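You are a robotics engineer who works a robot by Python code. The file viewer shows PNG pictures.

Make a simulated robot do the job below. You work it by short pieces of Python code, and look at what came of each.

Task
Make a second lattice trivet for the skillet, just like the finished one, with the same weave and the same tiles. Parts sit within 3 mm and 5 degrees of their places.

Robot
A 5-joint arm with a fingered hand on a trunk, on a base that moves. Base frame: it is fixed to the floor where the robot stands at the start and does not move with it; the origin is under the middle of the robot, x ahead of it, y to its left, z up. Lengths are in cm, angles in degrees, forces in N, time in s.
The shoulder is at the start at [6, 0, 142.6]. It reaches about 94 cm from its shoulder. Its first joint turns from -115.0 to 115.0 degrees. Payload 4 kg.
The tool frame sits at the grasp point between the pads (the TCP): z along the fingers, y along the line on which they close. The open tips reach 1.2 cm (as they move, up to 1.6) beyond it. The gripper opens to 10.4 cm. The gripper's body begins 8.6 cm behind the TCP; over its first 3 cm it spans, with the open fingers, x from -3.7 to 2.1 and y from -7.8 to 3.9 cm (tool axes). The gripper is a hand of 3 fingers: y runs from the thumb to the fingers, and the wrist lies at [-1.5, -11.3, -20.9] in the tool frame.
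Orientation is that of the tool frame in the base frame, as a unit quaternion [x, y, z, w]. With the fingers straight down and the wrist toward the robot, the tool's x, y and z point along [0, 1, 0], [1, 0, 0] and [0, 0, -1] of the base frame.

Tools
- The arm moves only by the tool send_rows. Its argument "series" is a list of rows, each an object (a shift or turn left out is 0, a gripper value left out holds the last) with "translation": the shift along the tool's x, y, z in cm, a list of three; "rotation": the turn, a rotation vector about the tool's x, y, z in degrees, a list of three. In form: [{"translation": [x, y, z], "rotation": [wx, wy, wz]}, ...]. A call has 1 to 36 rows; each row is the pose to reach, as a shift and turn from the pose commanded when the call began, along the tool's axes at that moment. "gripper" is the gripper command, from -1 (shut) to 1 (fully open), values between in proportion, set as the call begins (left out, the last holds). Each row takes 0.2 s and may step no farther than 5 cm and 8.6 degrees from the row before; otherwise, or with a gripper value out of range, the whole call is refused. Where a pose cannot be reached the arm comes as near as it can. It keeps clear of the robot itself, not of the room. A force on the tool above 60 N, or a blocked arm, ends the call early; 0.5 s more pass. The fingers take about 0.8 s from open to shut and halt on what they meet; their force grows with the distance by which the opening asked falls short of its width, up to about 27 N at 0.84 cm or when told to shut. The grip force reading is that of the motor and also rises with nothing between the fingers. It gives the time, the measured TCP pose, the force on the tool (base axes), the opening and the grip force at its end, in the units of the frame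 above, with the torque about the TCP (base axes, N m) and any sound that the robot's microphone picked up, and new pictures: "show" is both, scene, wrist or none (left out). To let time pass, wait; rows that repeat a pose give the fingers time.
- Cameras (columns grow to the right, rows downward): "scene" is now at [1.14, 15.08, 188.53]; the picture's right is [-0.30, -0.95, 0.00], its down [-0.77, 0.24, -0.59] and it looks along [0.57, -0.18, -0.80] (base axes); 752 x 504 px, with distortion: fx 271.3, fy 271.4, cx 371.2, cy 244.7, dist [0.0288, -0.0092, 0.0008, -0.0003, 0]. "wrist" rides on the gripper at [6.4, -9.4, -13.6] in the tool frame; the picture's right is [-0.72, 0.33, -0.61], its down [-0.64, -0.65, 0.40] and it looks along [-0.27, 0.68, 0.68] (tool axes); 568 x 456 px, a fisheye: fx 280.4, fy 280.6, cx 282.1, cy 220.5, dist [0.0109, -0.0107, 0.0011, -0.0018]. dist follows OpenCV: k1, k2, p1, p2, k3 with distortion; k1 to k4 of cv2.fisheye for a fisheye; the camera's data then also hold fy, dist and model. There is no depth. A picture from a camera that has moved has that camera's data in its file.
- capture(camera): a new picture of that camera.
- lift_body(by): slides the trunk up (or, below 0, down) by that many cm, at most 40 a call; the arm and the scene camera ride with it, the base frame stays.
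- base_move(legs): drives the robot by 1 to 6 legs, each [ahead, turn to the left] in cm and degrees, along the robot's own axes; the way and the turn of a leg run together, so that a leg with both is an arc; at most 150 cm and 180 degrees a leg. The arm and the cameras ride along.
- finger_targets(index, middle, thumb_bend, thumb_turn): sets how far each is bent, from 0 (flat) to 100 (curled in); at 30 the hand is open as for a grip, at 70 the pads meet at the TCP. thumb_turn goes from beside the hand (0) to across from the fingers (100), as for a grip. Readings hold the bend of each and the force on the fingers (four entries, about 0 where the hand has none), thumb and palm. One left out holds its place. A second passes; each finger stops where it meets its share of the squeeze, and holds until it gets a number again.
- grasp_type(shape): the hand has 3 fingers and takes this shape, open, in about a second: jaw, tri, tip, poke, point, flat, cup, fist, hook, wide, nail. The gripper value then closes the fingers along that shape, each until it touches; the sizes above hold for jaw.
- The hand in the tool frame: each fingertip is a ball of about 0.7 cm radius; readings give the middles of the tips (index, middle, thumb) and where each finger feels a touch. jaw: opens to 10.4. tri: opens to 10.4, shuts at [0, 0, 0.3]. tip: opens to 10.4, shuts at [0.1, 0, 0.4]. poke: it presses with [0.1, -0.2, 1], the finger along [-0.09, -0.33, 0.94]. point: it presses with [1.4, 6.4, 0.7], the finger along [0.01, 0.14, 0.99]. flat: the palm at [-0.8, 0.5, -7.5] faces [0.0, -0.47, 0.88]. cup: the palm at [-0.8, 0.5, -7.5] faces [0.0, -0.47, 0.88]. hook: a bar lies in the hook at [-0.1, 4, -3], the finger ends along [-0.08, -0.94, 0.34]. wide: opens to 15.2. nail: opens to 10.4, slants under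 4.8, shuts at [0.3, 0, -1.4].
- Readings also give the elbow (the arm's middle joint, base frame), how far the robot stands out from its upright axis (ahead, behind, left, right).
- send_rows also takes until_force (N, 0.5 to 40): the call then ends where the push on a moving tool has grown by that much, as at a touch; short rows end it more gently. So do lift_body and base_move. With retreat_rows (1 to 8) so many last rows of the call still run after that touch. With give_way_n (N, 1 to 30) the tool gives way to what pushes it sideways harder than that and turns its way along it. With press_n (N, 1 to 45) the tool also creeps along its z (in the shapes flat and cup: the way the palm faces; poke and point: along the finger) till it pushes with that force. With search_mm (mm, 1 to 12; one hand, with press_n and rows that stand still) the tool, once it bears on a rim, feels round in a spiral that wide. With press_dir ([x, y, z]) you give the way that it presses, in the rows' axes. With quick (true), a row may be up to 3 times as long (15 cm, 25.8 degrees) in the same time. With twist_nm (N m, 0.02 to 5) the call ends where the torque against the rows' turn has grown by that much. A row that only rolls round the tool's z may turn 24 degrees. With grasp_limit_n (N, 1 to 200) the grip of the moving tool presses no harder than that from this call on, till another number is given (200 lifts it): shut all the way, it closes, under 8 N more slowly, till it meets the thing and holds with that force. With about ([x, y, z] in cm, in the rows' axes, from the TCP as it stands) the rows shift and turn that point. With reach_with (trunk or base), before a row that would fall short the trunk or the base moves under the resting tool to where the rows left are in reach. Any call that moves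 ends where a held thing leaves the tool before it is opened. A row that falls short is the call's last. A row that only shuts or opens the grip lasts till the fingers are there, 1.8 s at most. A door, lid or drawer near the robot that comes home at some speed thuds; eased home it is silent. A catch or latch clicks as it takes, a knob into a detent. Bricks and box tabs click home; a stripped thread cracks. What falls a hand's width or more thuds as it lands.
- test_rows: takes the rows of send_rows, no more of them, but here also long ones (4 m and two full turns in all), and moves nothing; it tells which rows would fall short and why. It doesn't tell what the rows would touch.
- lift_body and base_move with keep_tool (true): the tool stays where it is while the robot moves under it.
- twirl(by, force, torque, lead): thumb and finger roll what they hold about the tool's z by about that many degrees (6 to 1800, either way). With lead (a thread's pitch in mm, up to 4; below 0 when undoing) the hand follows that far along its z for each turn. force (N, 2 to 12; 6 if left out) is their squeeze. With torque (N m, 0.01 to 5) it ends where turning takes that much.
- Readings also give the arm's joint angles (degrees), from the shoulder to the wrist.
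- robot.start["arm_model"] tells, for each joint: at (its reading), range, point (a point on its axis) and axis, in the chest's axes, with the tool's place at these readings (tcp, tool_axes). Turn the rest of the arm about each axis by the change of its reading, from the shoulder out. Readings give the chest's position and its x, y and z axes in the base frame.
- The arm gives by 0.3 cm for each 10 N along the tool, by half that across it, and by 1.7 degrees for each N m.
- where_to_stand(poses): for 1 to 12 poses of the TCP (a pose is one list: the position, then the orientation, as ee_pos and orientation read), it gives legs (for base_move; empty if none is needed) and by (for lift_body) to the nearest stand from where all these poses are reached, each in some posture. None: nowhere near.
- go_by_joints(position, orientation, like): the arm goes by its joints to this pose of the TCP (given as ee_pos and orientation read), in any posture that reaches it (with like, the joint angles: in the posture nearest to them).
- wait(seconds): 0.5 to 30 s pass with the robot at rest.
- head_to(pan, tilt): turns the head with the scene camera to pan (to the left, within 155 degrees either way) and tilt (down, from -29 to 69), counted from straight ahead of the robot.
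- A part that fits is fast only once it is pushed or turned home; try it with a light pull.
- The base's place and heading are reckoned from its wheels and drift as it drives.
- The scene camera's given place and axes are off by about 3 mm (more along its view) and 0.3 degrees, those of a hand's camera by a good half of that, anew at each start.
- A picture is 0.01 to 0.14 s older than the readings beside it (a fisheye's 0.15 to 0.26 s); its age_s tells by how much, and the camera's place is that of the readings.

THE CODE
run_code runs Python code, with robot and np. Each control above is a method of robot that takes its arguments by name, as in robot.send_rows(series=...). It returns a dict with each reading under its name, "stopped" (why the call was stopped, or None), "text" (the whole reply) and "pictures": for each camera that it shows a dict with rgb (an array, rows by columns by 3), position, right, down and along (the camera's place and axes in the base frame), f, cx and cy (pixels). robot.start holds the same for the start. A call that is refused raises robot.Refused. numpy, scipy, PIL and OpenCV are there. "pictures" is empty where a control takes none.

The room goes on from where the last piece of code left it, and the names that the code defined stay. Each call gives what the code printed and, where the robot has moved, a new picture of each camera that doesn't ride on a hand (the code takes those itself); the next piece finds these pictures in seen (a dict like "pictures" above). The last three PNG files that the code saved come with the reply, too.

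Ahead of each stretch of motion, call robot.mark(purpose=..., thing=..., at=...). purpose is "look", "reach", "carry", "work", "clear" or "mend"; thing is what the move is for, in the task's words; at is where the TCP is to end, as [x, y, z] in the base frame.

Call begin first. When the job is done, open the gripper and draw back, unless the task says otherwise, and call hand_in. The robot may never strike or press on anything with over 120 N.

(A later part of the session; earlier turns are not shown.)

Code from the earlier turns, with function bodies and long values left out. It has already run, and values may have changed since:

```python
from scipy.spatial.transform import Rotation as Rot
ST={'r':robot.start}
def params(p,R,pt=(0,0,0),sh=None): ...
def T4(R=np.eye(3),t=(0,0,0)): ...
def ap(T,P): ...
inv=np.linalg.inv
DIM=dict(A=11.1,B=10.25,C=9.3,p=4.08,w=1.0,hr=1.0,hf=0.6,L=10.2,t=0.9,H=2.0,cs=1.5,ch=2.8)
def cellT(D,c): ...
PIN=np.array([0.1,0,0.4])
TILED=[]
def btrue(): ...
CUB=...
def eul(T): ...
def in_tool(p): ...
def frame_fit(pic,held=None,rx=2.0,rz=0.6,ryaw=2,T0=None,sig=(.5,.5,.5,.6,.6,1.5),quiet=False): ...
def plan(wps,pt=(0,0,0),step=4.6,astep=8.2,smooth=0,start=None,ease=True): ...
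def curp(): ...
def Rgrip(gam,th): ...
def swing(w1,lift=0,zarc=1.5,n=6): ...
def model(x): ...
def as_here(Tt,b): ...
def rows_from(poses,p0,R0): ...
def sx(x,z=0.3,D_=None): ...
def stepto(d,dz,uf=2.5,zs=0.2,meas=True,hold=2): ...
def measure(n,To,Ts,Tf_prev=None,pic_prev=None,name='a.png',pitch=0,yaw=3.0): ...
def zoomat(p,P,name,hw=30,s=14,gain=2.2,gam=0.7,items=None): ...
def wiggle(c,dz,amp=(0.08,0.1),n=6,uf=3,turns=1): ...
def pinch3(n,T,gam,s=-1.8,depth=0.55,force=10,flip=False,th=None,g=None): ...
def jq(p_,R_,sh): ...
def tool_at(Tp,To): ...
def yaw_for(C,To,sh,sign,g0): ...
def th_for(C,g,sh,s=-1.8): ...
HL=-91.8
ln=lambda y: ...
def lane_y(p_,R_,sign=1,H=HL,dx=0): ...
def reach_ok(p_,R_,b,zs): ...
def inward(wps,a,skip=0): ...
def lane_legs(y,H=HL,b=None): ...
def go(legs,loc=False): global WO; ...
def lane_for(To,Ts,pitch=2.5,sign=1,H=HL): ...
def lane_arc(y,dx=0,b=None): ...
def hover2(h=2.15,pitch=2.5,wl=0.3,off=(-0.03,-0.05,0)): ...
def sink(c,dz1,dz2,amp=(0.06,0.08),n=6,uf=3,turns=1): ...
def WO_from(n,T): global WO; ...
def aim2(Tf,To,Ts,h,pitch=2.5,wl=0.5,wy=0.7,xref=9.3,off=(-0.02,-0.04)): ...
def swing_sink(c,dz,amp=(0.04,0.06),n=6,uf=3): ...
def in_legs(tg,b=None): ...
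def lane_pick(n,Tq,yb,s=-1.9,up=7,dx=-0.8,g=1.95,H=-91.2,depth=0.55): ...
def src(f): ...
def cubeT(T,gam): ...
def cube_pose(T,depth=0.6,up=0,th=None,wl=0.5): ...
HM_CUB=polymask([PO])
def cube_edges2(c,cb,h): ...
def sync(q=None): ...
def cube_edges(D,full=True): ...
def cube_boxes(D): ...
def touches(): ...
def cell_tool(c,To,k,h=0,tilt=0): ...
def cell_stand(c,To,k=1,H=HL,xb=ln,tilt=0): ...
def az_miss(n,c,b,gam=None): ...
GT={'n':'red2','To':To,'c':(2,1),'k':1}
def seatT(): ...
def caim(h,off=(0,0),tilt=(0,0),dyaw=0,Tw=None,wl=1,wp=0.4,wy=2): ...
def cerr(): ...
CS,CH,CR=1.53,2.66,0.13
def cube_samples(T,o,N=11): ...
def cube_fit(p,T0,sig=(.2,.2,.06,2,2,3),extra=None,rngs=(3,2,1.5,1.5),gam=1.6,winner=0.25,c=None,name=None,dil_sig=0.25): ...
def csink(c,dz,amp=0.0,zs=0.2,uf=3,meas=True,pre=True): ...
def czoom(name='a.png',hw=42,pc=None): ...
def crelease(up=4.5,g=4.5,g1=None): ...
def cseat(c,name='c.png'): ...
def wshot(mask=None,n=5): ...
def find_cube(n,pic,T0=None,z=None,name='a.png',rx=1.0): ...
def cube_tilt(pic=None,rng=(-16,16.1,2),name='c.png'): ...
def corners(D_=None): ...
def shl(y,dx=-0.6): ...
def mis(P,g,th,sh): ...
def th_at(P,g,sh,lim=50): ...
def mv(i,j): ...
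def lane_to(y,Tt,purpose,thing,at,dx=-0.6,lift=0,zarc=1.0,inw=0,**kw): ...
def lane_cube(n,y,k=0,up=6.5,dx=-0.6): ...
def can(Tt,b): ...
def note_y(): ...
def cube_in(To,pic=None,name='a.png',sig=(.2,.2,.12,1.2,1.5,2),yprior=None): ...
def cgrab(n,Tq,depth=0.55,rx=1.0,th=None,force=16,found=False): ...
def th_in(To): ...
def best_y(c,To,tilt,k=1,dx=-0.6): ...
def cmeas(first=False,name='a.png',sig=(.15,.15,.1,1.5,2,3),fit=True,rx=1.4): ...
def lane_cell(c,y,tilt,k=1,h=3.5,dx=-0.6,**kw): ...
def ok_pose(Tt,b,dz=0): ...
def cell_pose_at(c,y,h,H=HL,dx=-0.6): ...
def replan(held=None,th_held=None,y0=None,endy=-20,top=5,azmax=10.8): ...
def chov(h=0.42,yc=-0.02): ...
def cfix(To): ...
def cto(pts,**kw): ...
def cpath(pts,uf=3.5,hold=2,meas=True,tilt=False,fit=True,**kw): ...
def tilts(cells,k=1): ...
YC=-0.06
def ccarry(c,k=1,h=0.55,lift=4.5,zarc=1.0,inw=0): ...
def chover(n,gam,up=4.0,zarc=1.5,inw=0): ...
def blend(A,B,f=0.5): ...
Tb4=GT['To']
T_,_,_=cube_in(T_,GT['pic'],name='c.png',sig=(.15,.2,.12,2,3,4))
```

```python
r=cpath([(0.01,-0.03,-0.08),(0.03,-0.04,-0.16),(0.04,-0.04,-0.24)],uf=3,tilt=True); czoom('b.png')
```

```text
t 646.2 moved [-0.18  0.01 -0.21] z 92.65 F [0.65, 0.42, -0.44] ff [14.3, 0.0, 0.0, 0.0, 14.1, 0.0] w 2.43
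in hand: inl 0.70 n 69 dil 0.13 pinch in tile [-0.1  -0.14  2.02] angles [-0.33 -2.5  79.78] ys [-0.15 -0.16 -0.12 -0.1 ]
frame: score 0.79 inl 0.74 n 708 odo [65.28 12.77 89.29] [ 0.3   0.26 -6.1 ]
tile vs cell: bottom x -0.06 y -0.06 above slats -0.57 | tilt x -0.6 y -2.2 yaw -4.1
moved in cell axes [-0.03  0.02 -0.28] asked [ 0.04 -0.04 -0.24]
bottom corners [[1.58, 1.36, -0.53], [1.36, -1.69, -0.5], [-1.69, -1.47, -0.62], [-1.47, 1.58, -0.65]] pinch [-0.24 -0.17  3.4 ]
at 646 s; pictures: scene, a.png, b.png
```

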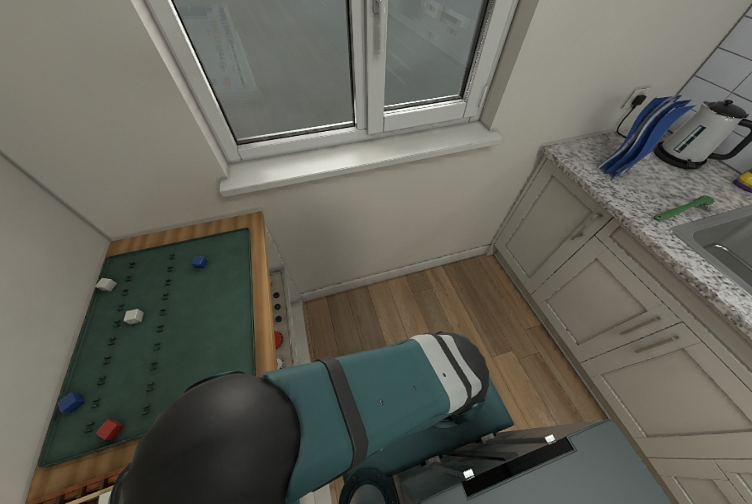

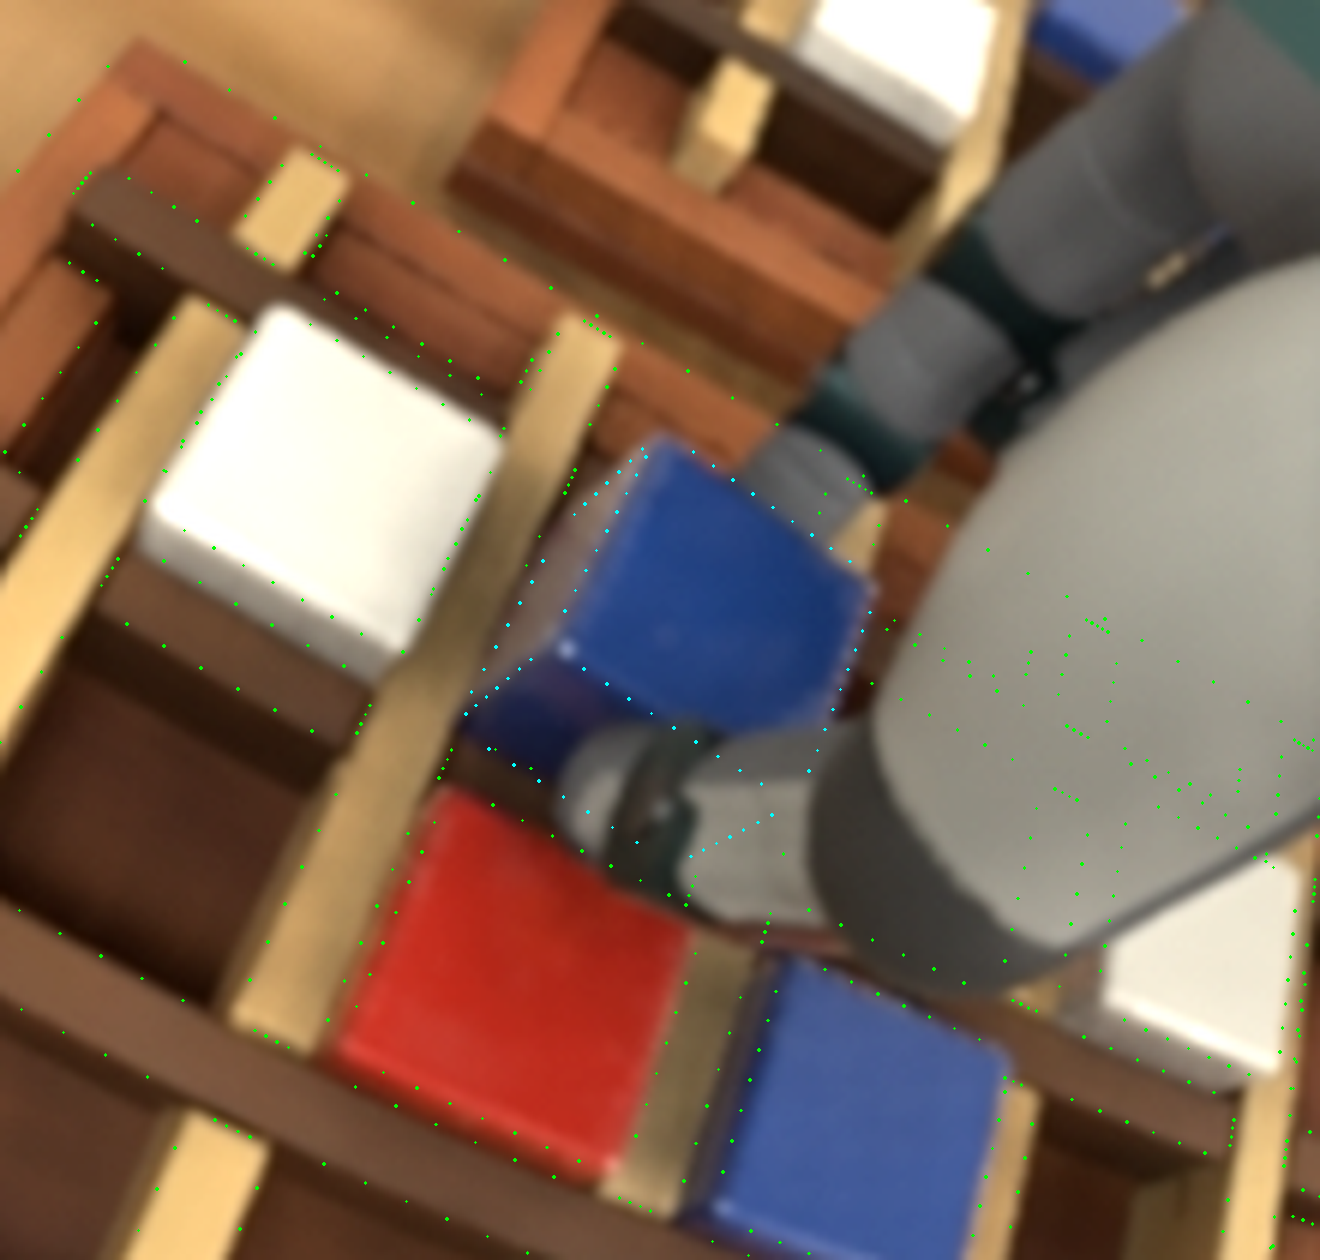

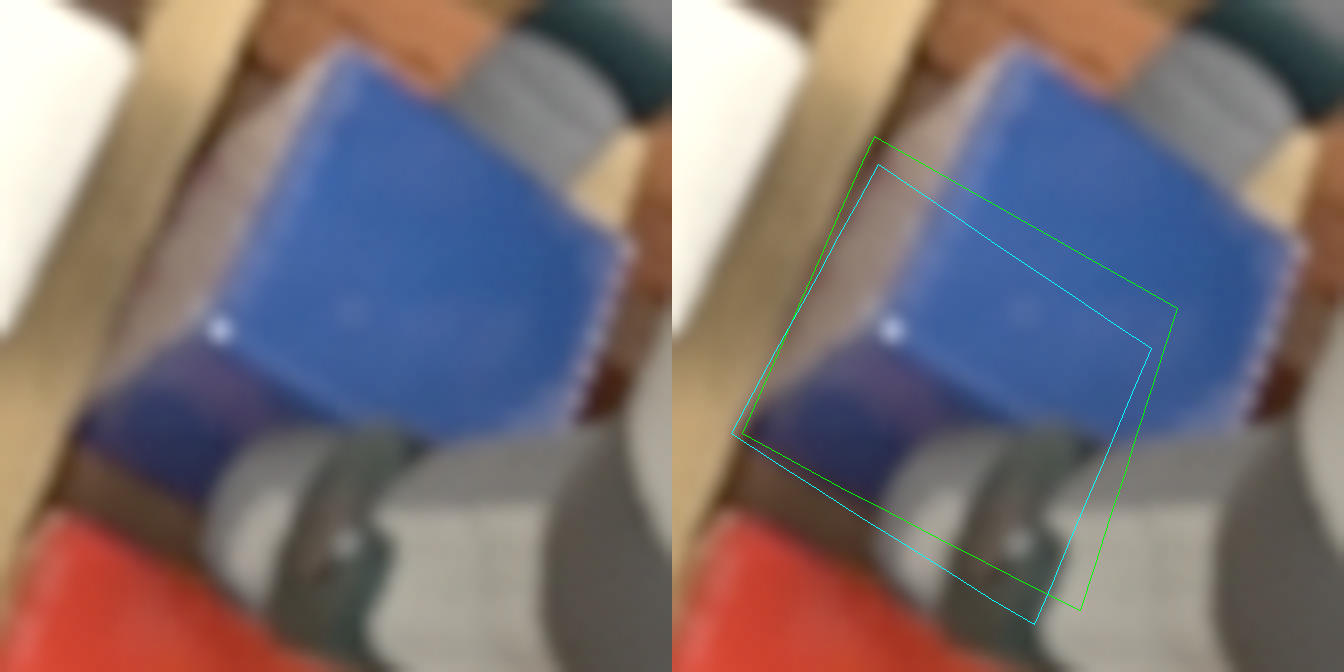

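```python
pic=crelease(g1=3.6)
replan()
```

```text
base true [  3.6   16.75 -91.5 ] frame z 89.29
t 647.4 None w 3.39 gf 0.0 ff [0.0, 0.0, 0.1, 0.0, 1.7, 0.1] tips [[-0.04, 2.42, 0.4], [-0.79, -0.25, -5.9], [0.0, -2.46, 0.21]] F [0.7, 0.2, -0.18]
t 648.5 rows 4 at [71.56 13.83 97.06] err [-0.07 -0.01 -0.11] yaw -0.15 e 0.13 F [0.2, 0.1, 0.0] ff [0.0, 0.0, 0.1, 0.1, 0.0, 0.1] w 4.47
frame: score 0.80 inl 0.73 n 832 odo [65.31 12.76 89.63] [ 0.22  0.21 -6.2 ]
base true [  3.57  16.68 -91.4 ] frame z 89.63
tile (3, 1) offset [-0.    0.    0.28] angles [-0.02 -0.12  0.05] score 0.85 inl 0.95 n 20
Traceback (most recent call last):
  File "code244", line 1, in <module>
    pic=crelease(g1=3.6)
  File "code209", line 5, in crelease
    TILED.append(c); CUB.pop(n,None); return cseat(c)
                                             ~~~~~^^^
  File "code209", line 12, in cseat
    if D_[2,3]>0.25: raise Exception('tile not down?')
                     ^^^^^^^^^^^^^^^^^^^^^^^^^^^^^^^^^
Exception: tile not down?
at 649 s; pictures: scene, c.png
```

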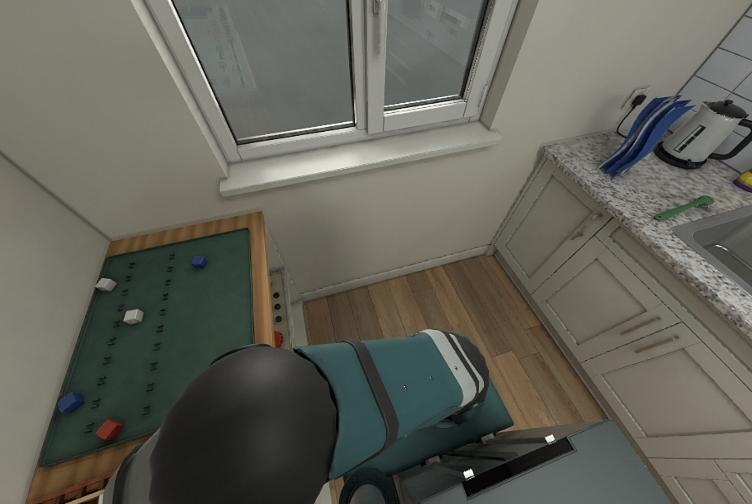

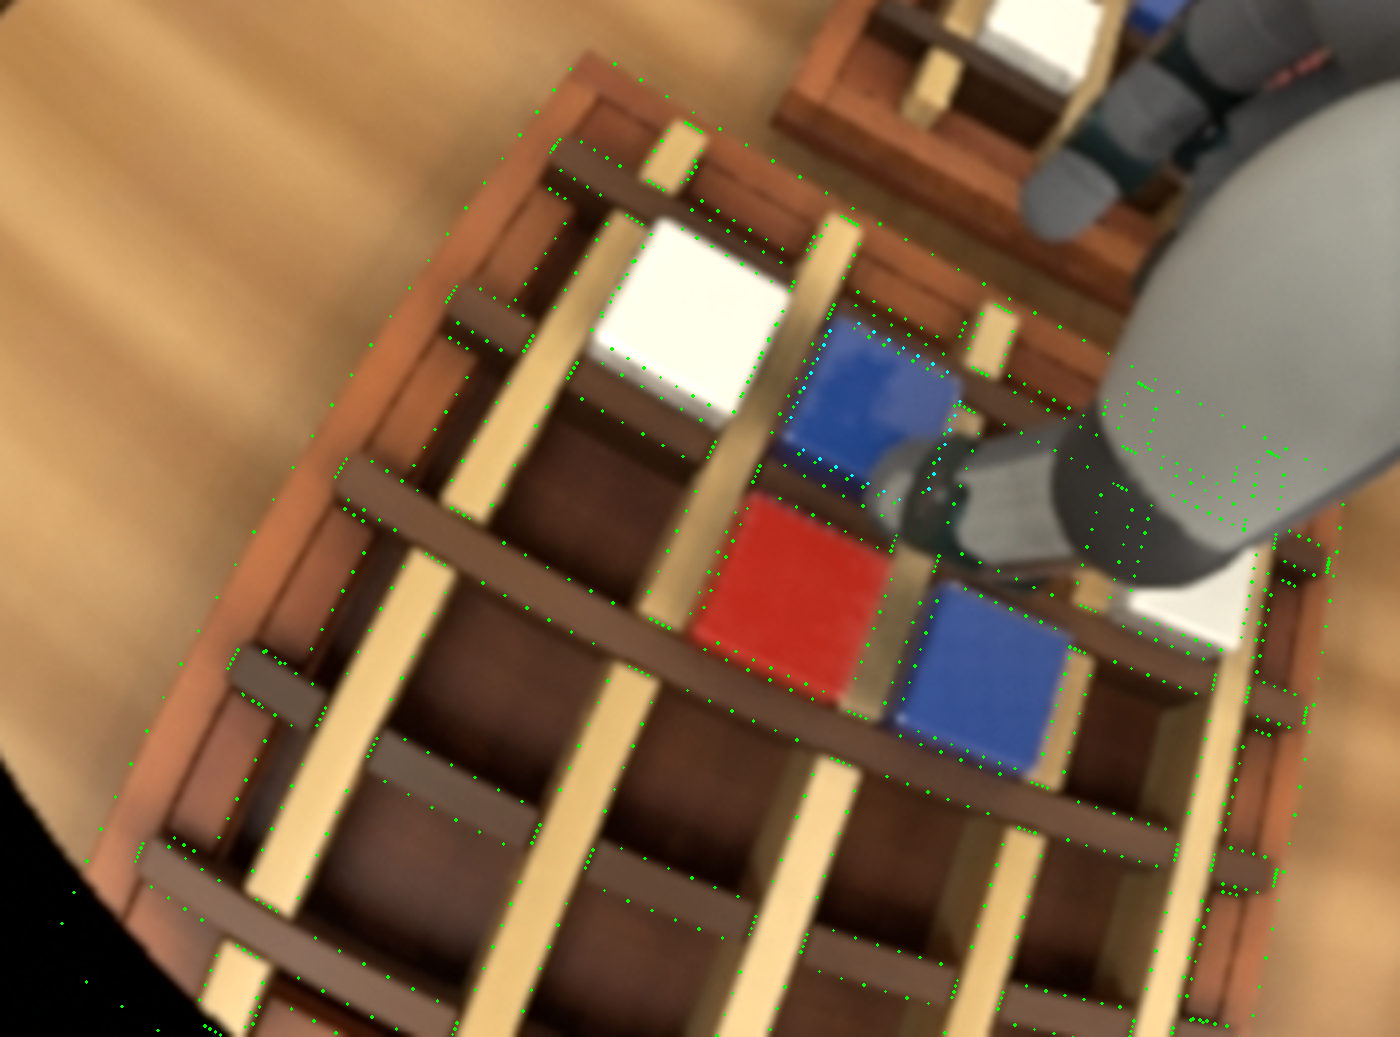

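```python
pic=wshot(HM_CUB,n=10); Tf,mf=frame_fit(pic,None,rx=0.2,rz=0.3,ryaw=0); p=in_tool(pic)
it=[]
for c in TILED:
    T=Tf@cellT(DIM,c); C4=[(CS,CS),(CS,-CS),(-CS,-CS),(-CS,CS)]
    it+=[(ap(T,[*C4[i],CH]),ap(T,[*C4[(i+1)%4],CH]),(0,255,0)) for i in range(4)]+[(ap(T,[-1.585,-1.5,DIM['H']]),ap(T,[-1.585,1.5,DIM['H']]),(255,255,0))]
P_=ap(Tf@cellT(DIM,(3,1)),[-1,1.5,2.3])
a=zoomat(p,P_,'a.png',hw=58,s=10,gain=1.5,gam=0.75,items=it); b=zoomat(p,P_,'b.png',hw=58,s=10,gain=1.5,gam=0.75)
```

```text
frame: score 0.80 inl 0.74 n 824 odo [65.32 12.76 89.63] [ 0.28  0.2  -6.19]
at 649 s; pictures: a.png, b.png
```

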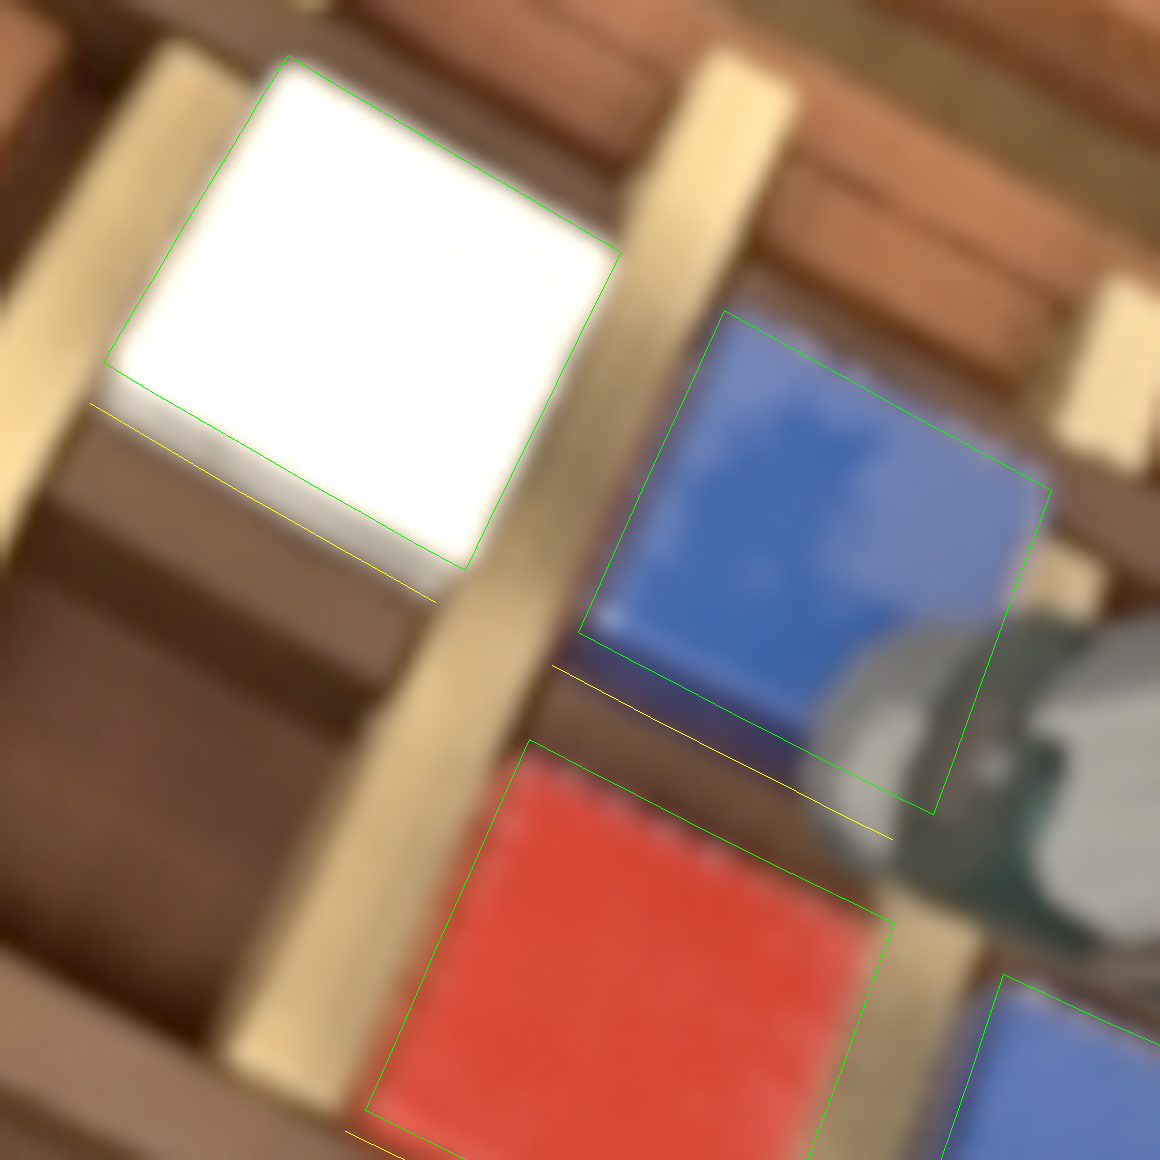

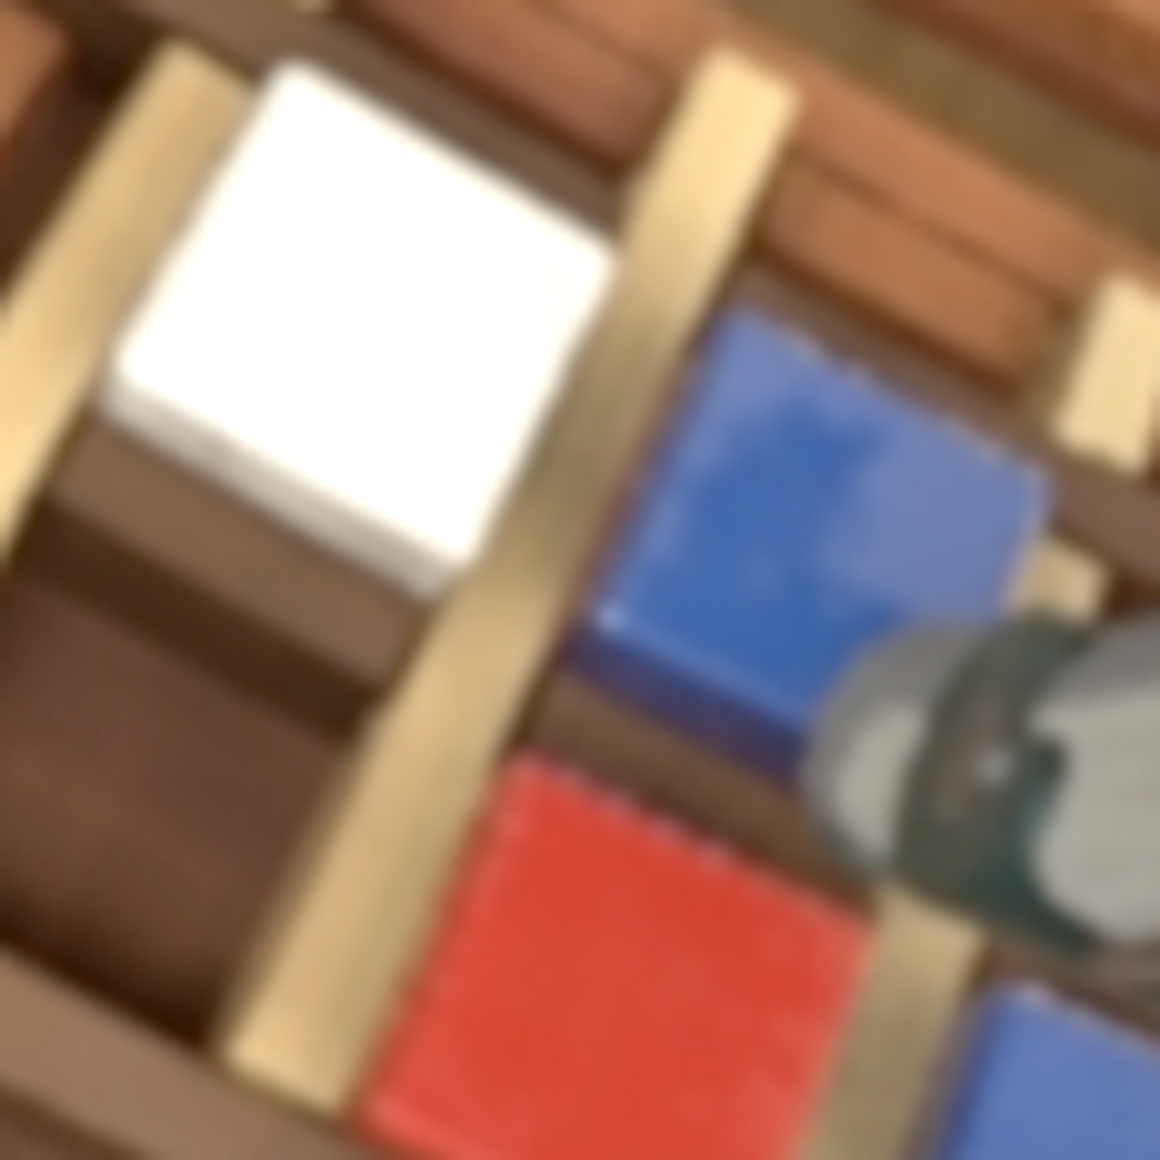

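```python
replan()
for n,g,ys in (('blue2',CUB['blue2'][2],(-8,-4,0,4,8)),('white4',-26,(-36,-32,-28)),('blue4',CUB['blue4'][2],(16.7,)),('white2',CUB['white2'][2],(1,4,7)),('red1',CUB['red1'][2],(31,35,39))):
    for y in ys:
        v=CUB[n]; P=np.r_[v[:2],90.4]; th,d,az=th_at(P,g,shl(y,0.2)); R=Rgrip(g,th); b=np.array([ln(y)+.2,y,HL])
        print(n,y,'theta %.0f dist %.1f az %.0f'%(th,d,az),[ok_pose(T4(R,P-R@PIN),b,dz) for dz in (0,-8)])
print(btrue())
```

```text
(26.6, [('white2', 3, -15, (0, 3), 29, -5.8), ('red1', 29, 16, (1, 2), 11, 4.9), ('blue4', 11, -19, (0, 2), 37, -6.0)], [(0, 0), (1, 1)])
(27.1, [('white2', 3, -15, (0, 3), 29, -5.8), ('red1', 29, 16, (1, 2), 11, 4.9), ('blue4', 11, -19, (1, 1), 43, -5.4)], [(0, 0), (0, 2)])
(29.1, [('white2', -15, -4, (0, 0), 31, -4.9), ('red1', 31, 15, (1, 2), 13, 5.6), ('blue4', 13, -20, (0, 2), 39, -5.0)], [(0, 3), (1, 1)])
(29.8, [('white2', -17, -3, (0, 0), 29, -5.7), ('red1', 29, 16, (1, 2), 11, 4.9), ('blue4', 11, -19, (1, 1), 43, -5.4)], [(0, 3), (0, 2)])
blue2 -8 theta -27 dist 67.3 az -1 [True, True]
blue2 -4 theta -30 dist 66.9 az -4 [True, True]
blue2 0 theta -34 dist 66.5 az -7 [True, True]
blue2 4 theta -38 dist 66.3 az -9 [True, True]
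blue2 8 theta -43 dist 66.3 az -12 [True, True]
white4 -36 theta 18 dist 68.5 az -8 [True, True]
white4 -32 theta 15 dist 69.3 az -11 [True, True]
white4 -28 theta 13 dist 70.1 az -13 [False, True]
blue4 16.7 theta -22 dist 66.8 az -49 [True, True]
white2 1 theta -14 dist 64.7 az -24 [True, True]
white2 4 theta -16 dist 65.7 az -26 [True, True]
white2 7 theta -18 dist 66.7 az -28 [True, True]
red1 31 theta 15 dist 64.5 az -27 [True, True]
red1 35 theta 13 dist 66.4 az -30 [True, True]
red1 39 theta 11 dist 68.5 az -32 [True, True]
[  3.57  16.68 -91.4 ]
at 649 s; pictures: scene
```

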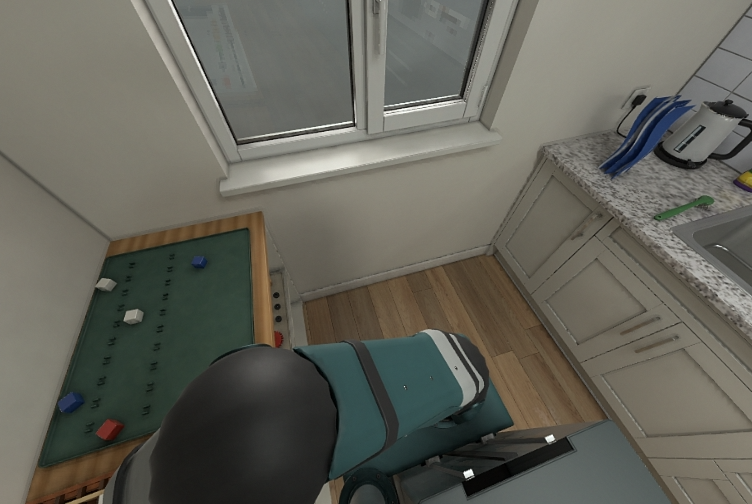

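```python
for n,g,y in (('white4',-26,-36),('white4',-26,-32),('white4',-26,-28),('red1',CUB['red1'][2],37),('red1',CUB['red1'][2],39),('red1',CUB['red1'][2],41),('blue2',CUB['blue2'][2],-4)):
    v=CUB[n]; P=np.r_[v[:2],90.4]; th,d,az=th_at(P,g,shl(y,0.2)); R=Rgrip(g,th); b=np.array([ln(y)+.2,y,HL])
    Th=as_here(T4(R,P-R@PIN),b); w=params(Th[:3,3],Th[:3,:3],PIN); ps=plan(swing(w[:3],zarc=0,n=3),PIN,4.6,8.2,3); sub=[ps[int(round(i))] for i in np.linspace(0,len(ps)-1,8)]
    print(n,y,round(d,1),round(w[4],1),robot.test_rows(series=rows_from(sub,*curp()))['text'].split('\n')[0][:260])
```

```text
white4 -36 68.5 68.8 every row is in reach
white4 -32 69.3 69.5 every row is in reach
white4 -28 70.1 70.3 would fall short: row 8 (row 8: the arm is stretched; short by 0.7 cm and 0.0 degrees; the last pose is in reach with the trunk moved by -5.0 cm; with reach_with the robot looks for a place from which the rows are in reach)
red1 37 67.4 67.5 every row is in reach
red1 39 68.5 68.6 every row is in reach
red1 41 69.6 69.6 every row is in reach
blue2 -4 66.9 67.1 every row is in reach
at 649 s; pictures: scene
```

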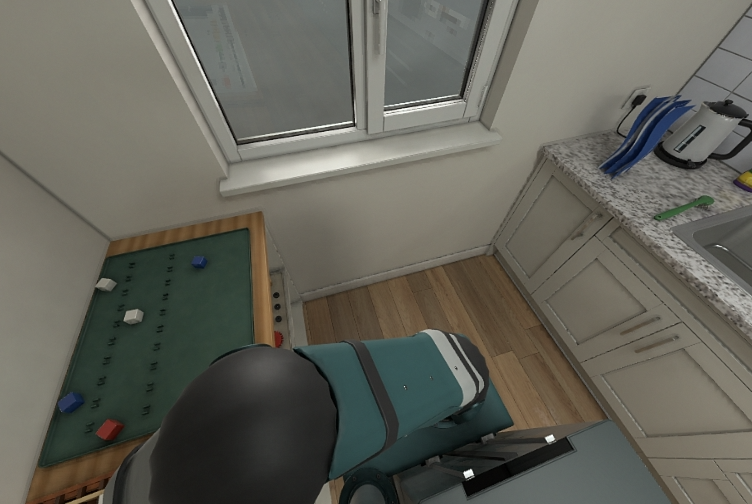

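```python
Tq=chover('blue4',-21,zarc=1.0)
To=cgrab('blue4',Tq,depth=0.55)
for c in [(0,2),(1,1)]:
    for t in (-4,-6.5): best_y(c,To,t,dx=0.1)
```

```text
theta -22.1 (free -22.1) err [ 0.  0. -0.] wrist dist 66.4 [ 65.18 -54.47  90.41]
t 652.8 rows 20 at [ 65.11 -54.38  94.48] err [-0.07  0.09  0.07] yaw -0.12 e 0.05 F [0.5, -0.1, -0.5] ff [0.0, 0.0, 0.1, 0.1, 0.1, 0.0] w 4.4
blue4 score 0.60 inl 0.72 n 69 [ 65.15 -54.27  88.16] [-0.1   0.07 66.37] moved [ 0.17  0.11 -0.2 ]
  on the mat: [ 65.13 -54.14  88.34] yaw 65.3 inl 0.68 n 98 true [ 55.96 -49.45  69.19]
theta -22.2 (free -22.2) err [ 0. -0. -0.] wrist dist 66.5 [ 65.13 -54.14  90.44]
t 655.2 rows 8 at [ 65.03 -54.32  90.38] err [-0.09 -0.18 -0.05] yaw -0.35 e 0.24 F [0.2, 0.3, 0.1] ff [0.0, 0.1, 0.1, 0.0, 0.0, 0.1] w 4.4
straddle [0.06 0.02 1.86] inl 0.81
grip 2.36 [15.2, 0.0, 0.0, 0.0, 15.2, 0.0] [[0.0, 1.38, 0.36], None, [0.13, -1.73, 0.27]]
in hand: inl 0.71 n 59 dil 0.17 pinch in tile [ 0.25 -0.17  1.95] angles [-0.15  0.22 64.28] ys [-0.13]
(0, 2) tilt -4 y 41.1 [ 33. 135. -30. -25. -27.  33.]
(0, 2) tilt -6.5 y 38.6 [ 33. 136. -30. -22. -23.  32.]
(1, 1) tilt -4 y 46.8 [ 38. 127. -25. -25. -27.  37.]
(1, 1) tilt -6.5 y 44.1 [ 37. 128. -25. -22. -23.  36.]
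at 657 s; pictures: scene, a.png, b.png
```

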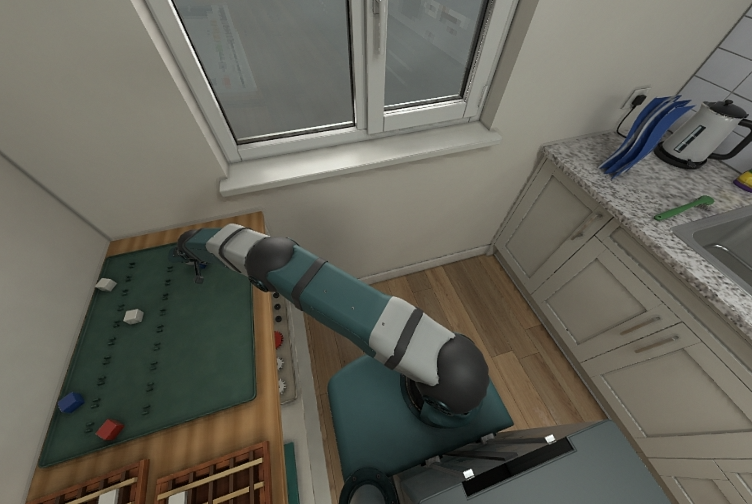

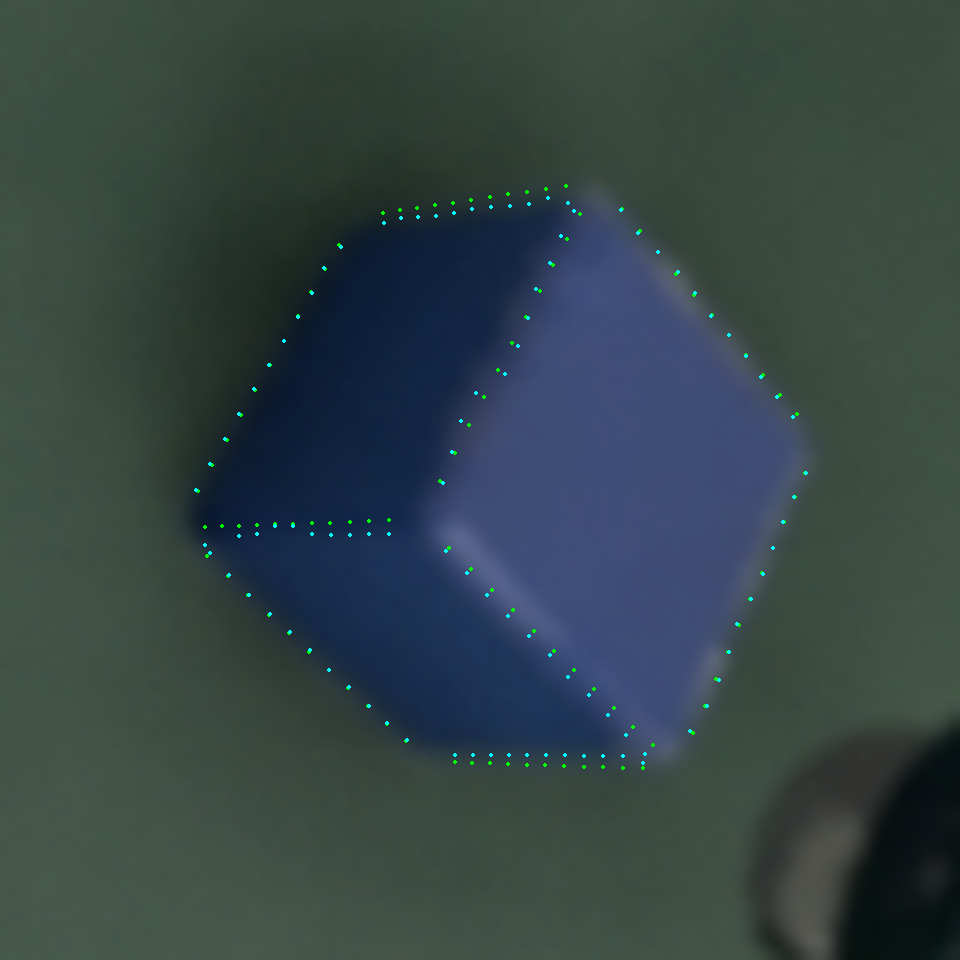

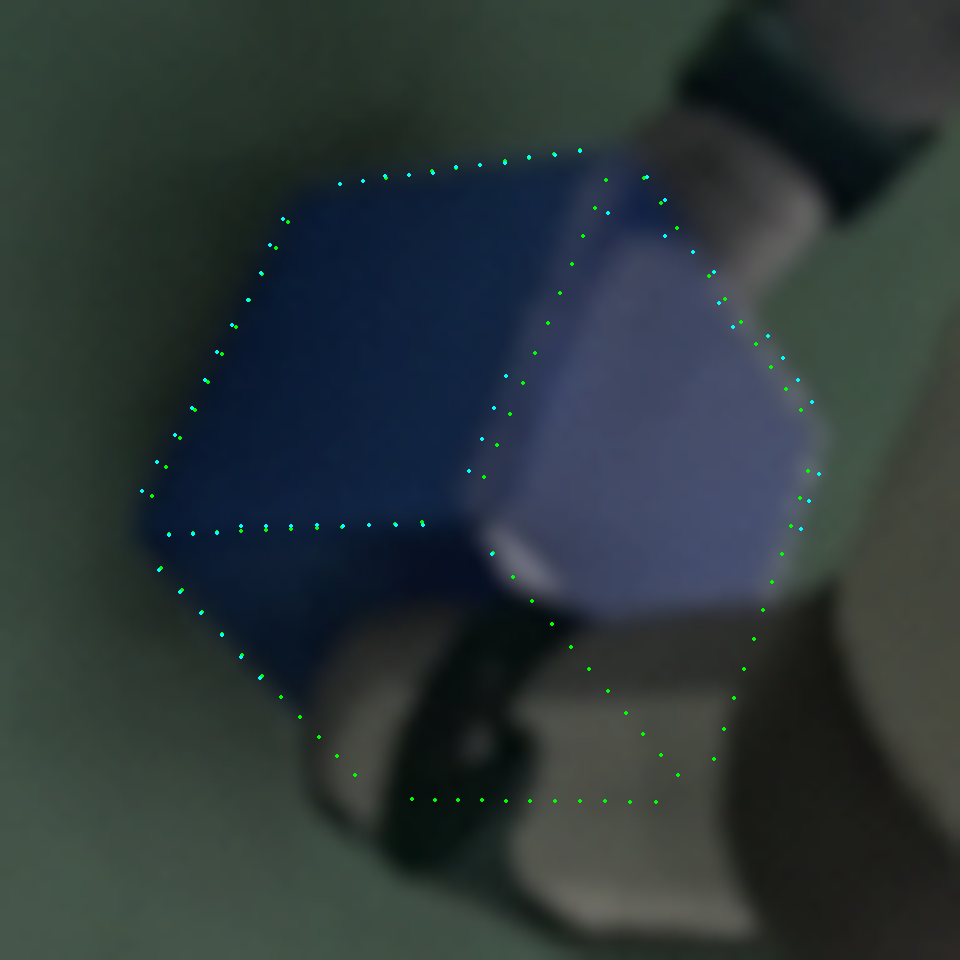

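```python
lane_cell((0,2),38.7,-6.4,dx=0.1)
chov(h=0.5,yc=YC); czoom('b.png'); D0=inv(seatT())@inv(GT['Tf'])@GT['To0']; print('by the first grip fit:',D0[:3,3]-[0,0,DIM['H']],eul(D0)); _=cube_in(GT['To'],GT['pic'],name='c.png')
```

```text
arc [-22.02  -0.5 ] [  4.2  38.7 -91.9]
t 660.3 rows 14 at [ 57.18 -10.26  96.66] err [-0.2  -0.11  0.08] yaw -0.07 e -0.09 F [-0.2, 0.4, 0.3] ff [14.9, 0.1, 0.0, 0.0, 14.8, 0.0] w 2.36
legs [[-22.0, -0.5]] stopped None plan [  4.2  38.7 -91.9] odo [  3.95  38.88 -92.5 ]
loc score 0.54 inl 0.78 base true [  3.6   39.1  -92.24]
in hand: inl 0.63 n 62 dil 0.25 pinch in tile [ 0.25 -0.15  2.  ] angles [-0.88 -6.02 83.84] ys [-0.13 -0.11]
frame: score 0.76 inl 0.81 n 954 odo [65.09 12.46 89.22] [ 0.31  0.05 -6.29]
tile vs cell: bottom x 0.56 y -0.05 above slats 3.39 | tilt x -0.9 y -5.7 yaw 0.1
base true [  4.12  39.11 -92.41] frame z 89.22
aim: tilt x 0.0 y -5.5 yaw -0.0, wrist dist 33.0
t 664.2 rows 6 at [59.02 11.2  93.61] err [-0.09 -0.06 -0.08] yaw -0.19 e 0.08 F [0.0, 0.5, -0.2] ff [14.7, 0.1, 0.1, 0.1, 14.7, 0.0] w 2.36
in hand: inl 0.84 n 60 dil 0.37 pinch in tile [ 0.21 -0.15  2.01] angles [-0.86 -5.72 82.86] ys [-0.13 -0.11 -0.13]
frame: score 0.75 inl 0.77 n 895 odo [65.22 12.48 89.21] [ 0.24  0.07 -6.47]
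tile vs cell: bottom x 0.10 y -0.07 above slats 0.45 | tilt x -0.9 y -5.5 yaw -0.7
bottom corners [[1.65, 1.44, 0.57], [1.61, -1.62, 0.62], [-1.44, -1.58, 0.33], [-1.4, 1.48, 0.28]] pinch [ 0.12 -0.18  4.44]
by the first grip fit: [0.09 0.02 0.52] [ 0.96 -6.19 -0.09]
in hand: inl 0.84 n 59 dil 0.39 pinch in tile [ 0.22 -0.15  2.02] angles [-1.26 -5.44 82.82] ys [-0.13 -0.11 -0.13]
at 664 s; pictures: scene, a.png, b.png, c.png
```

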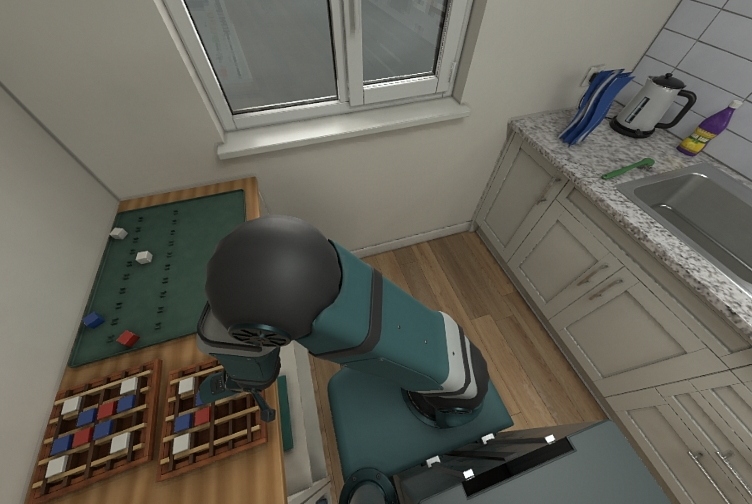

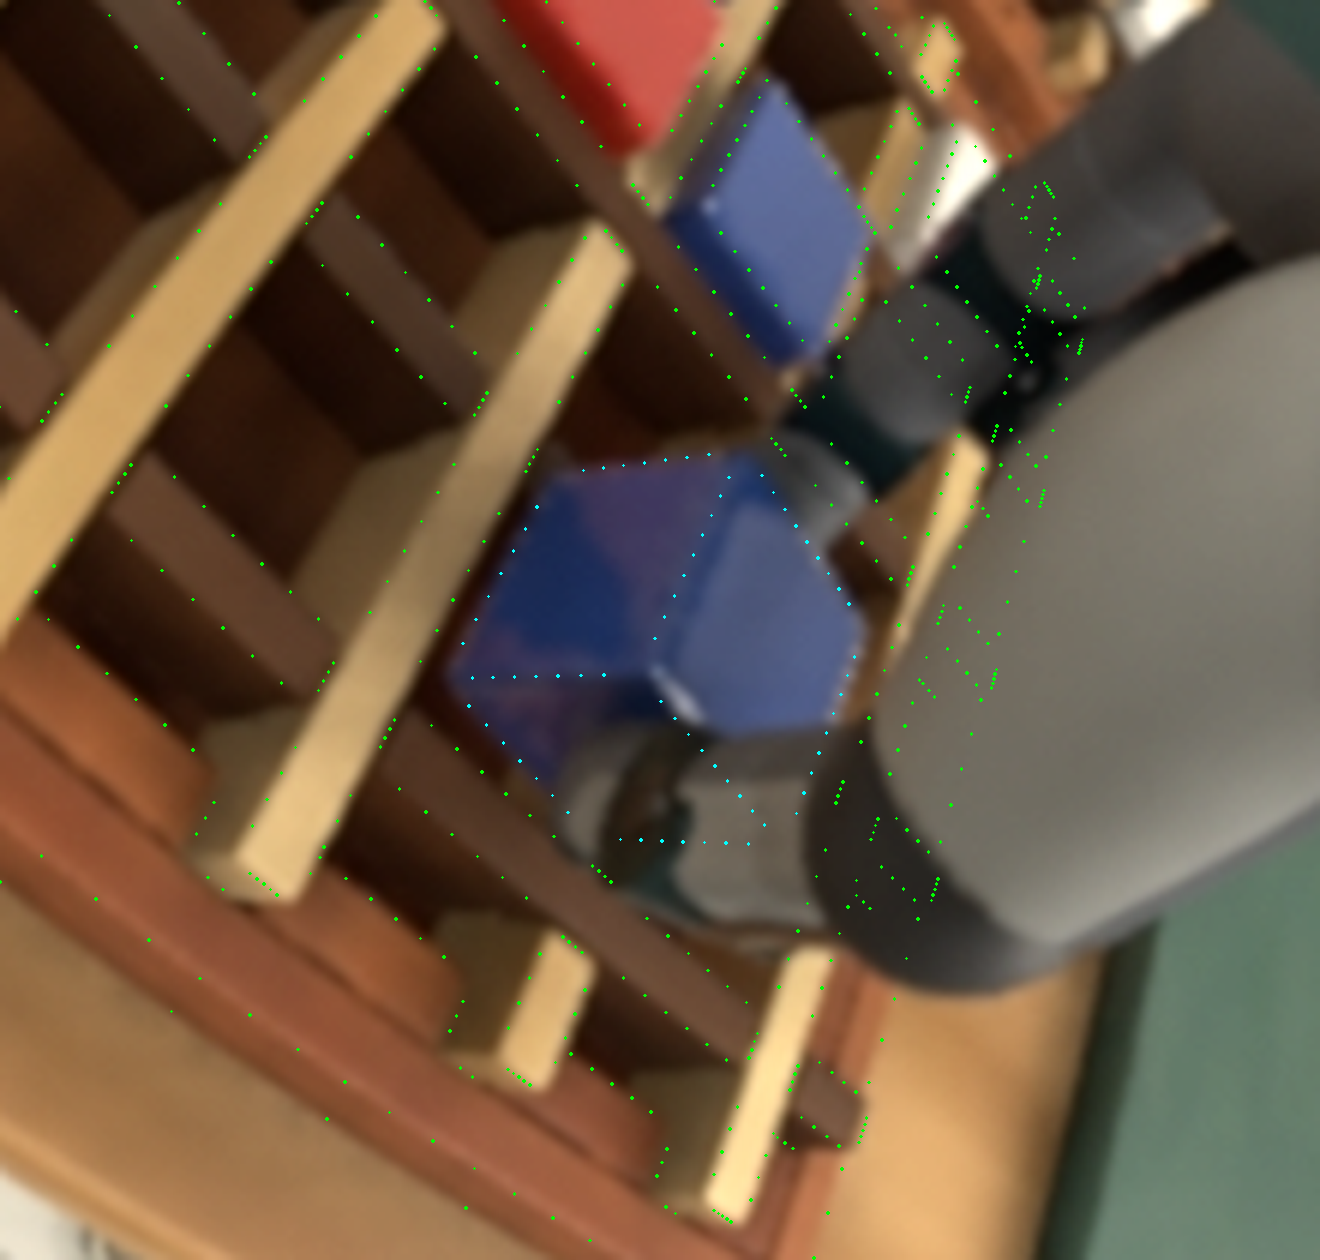

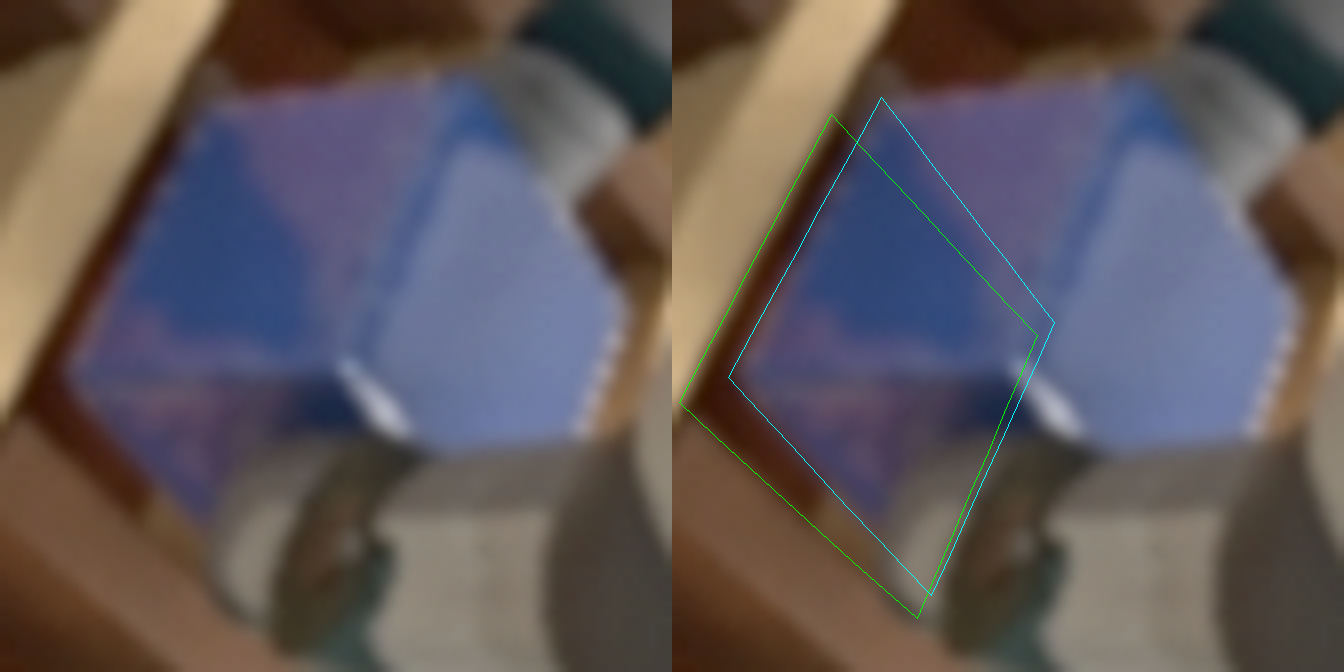

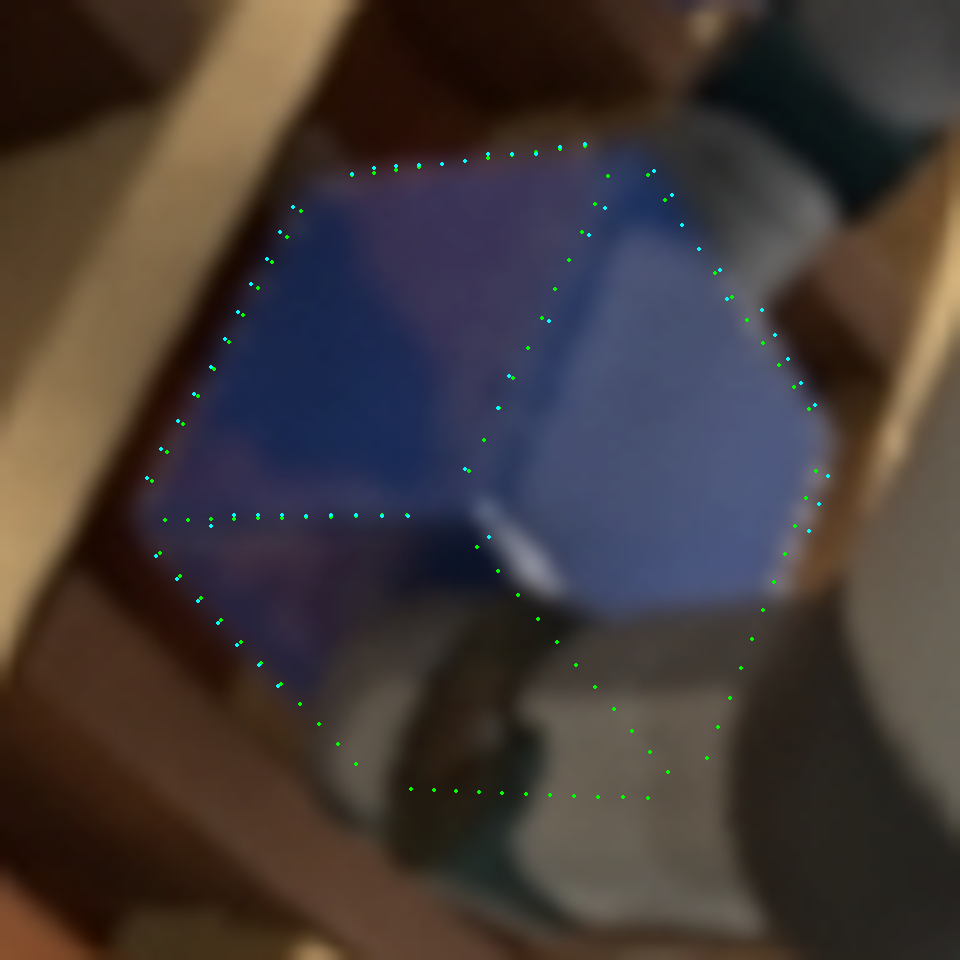

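```python
cfix(blend(GT['To0'],GT['To'],0.6))
r=cto([(0.09,-0.06,0.32),(0.08,-0.07,0.15),(0.0,-0.07,0.0),(-0.06,-0.07,-0.14),(-0.05,-0.08,-0.32),(-0.01,-0.08,-0.55),(0.04,-0.08,-0.78)],fit=False,uf=3); czoom('b.png')
```

```text
tile vs cell: bottom x 0.10 y -0.04 above slats 0.48 | tilt x -0.2 y -5.8 yaw -0.4
bottom corners [[1.63, 1.48, 0.63], [1.61, -1.58, 0.64], [-1.44, -1.56, 0.33], [-1.41, 1.5, 0.32]] pinch [ 0.12 -0.18  4.44]
t 666.2 moved [-0.09  0.11 -1.22] z 92.43 F [0.29, -0.89, -0.24] ff [14.9, 0.1, 0.0, 0.0, 14.8, 0.0] w 2.36
frame: score 0.74 inl 0.75 n 826 odo [65.15 12.45 89.27] [ 0.22 -0.03 -6.33]
tile vs cell: bottom x 0.11 y -0.14 above slats -0.85 | tilt x -0.2 y -5.8 yaw -0.4
moved in cell axes [ 0.01 -0.11 -1.33] asked [-0.06 -0.04 -1.26]
bottom corners [[1.64, 1.38, -0.7], [1.62, -1.68, -0.69], [-1.42, -1.66, -1.0], [-1.4, 1.4, -1.01]] pinch [ 0.13 -0.29  3.11]
at 666 s; pictures: scene, a.png, b.png
```

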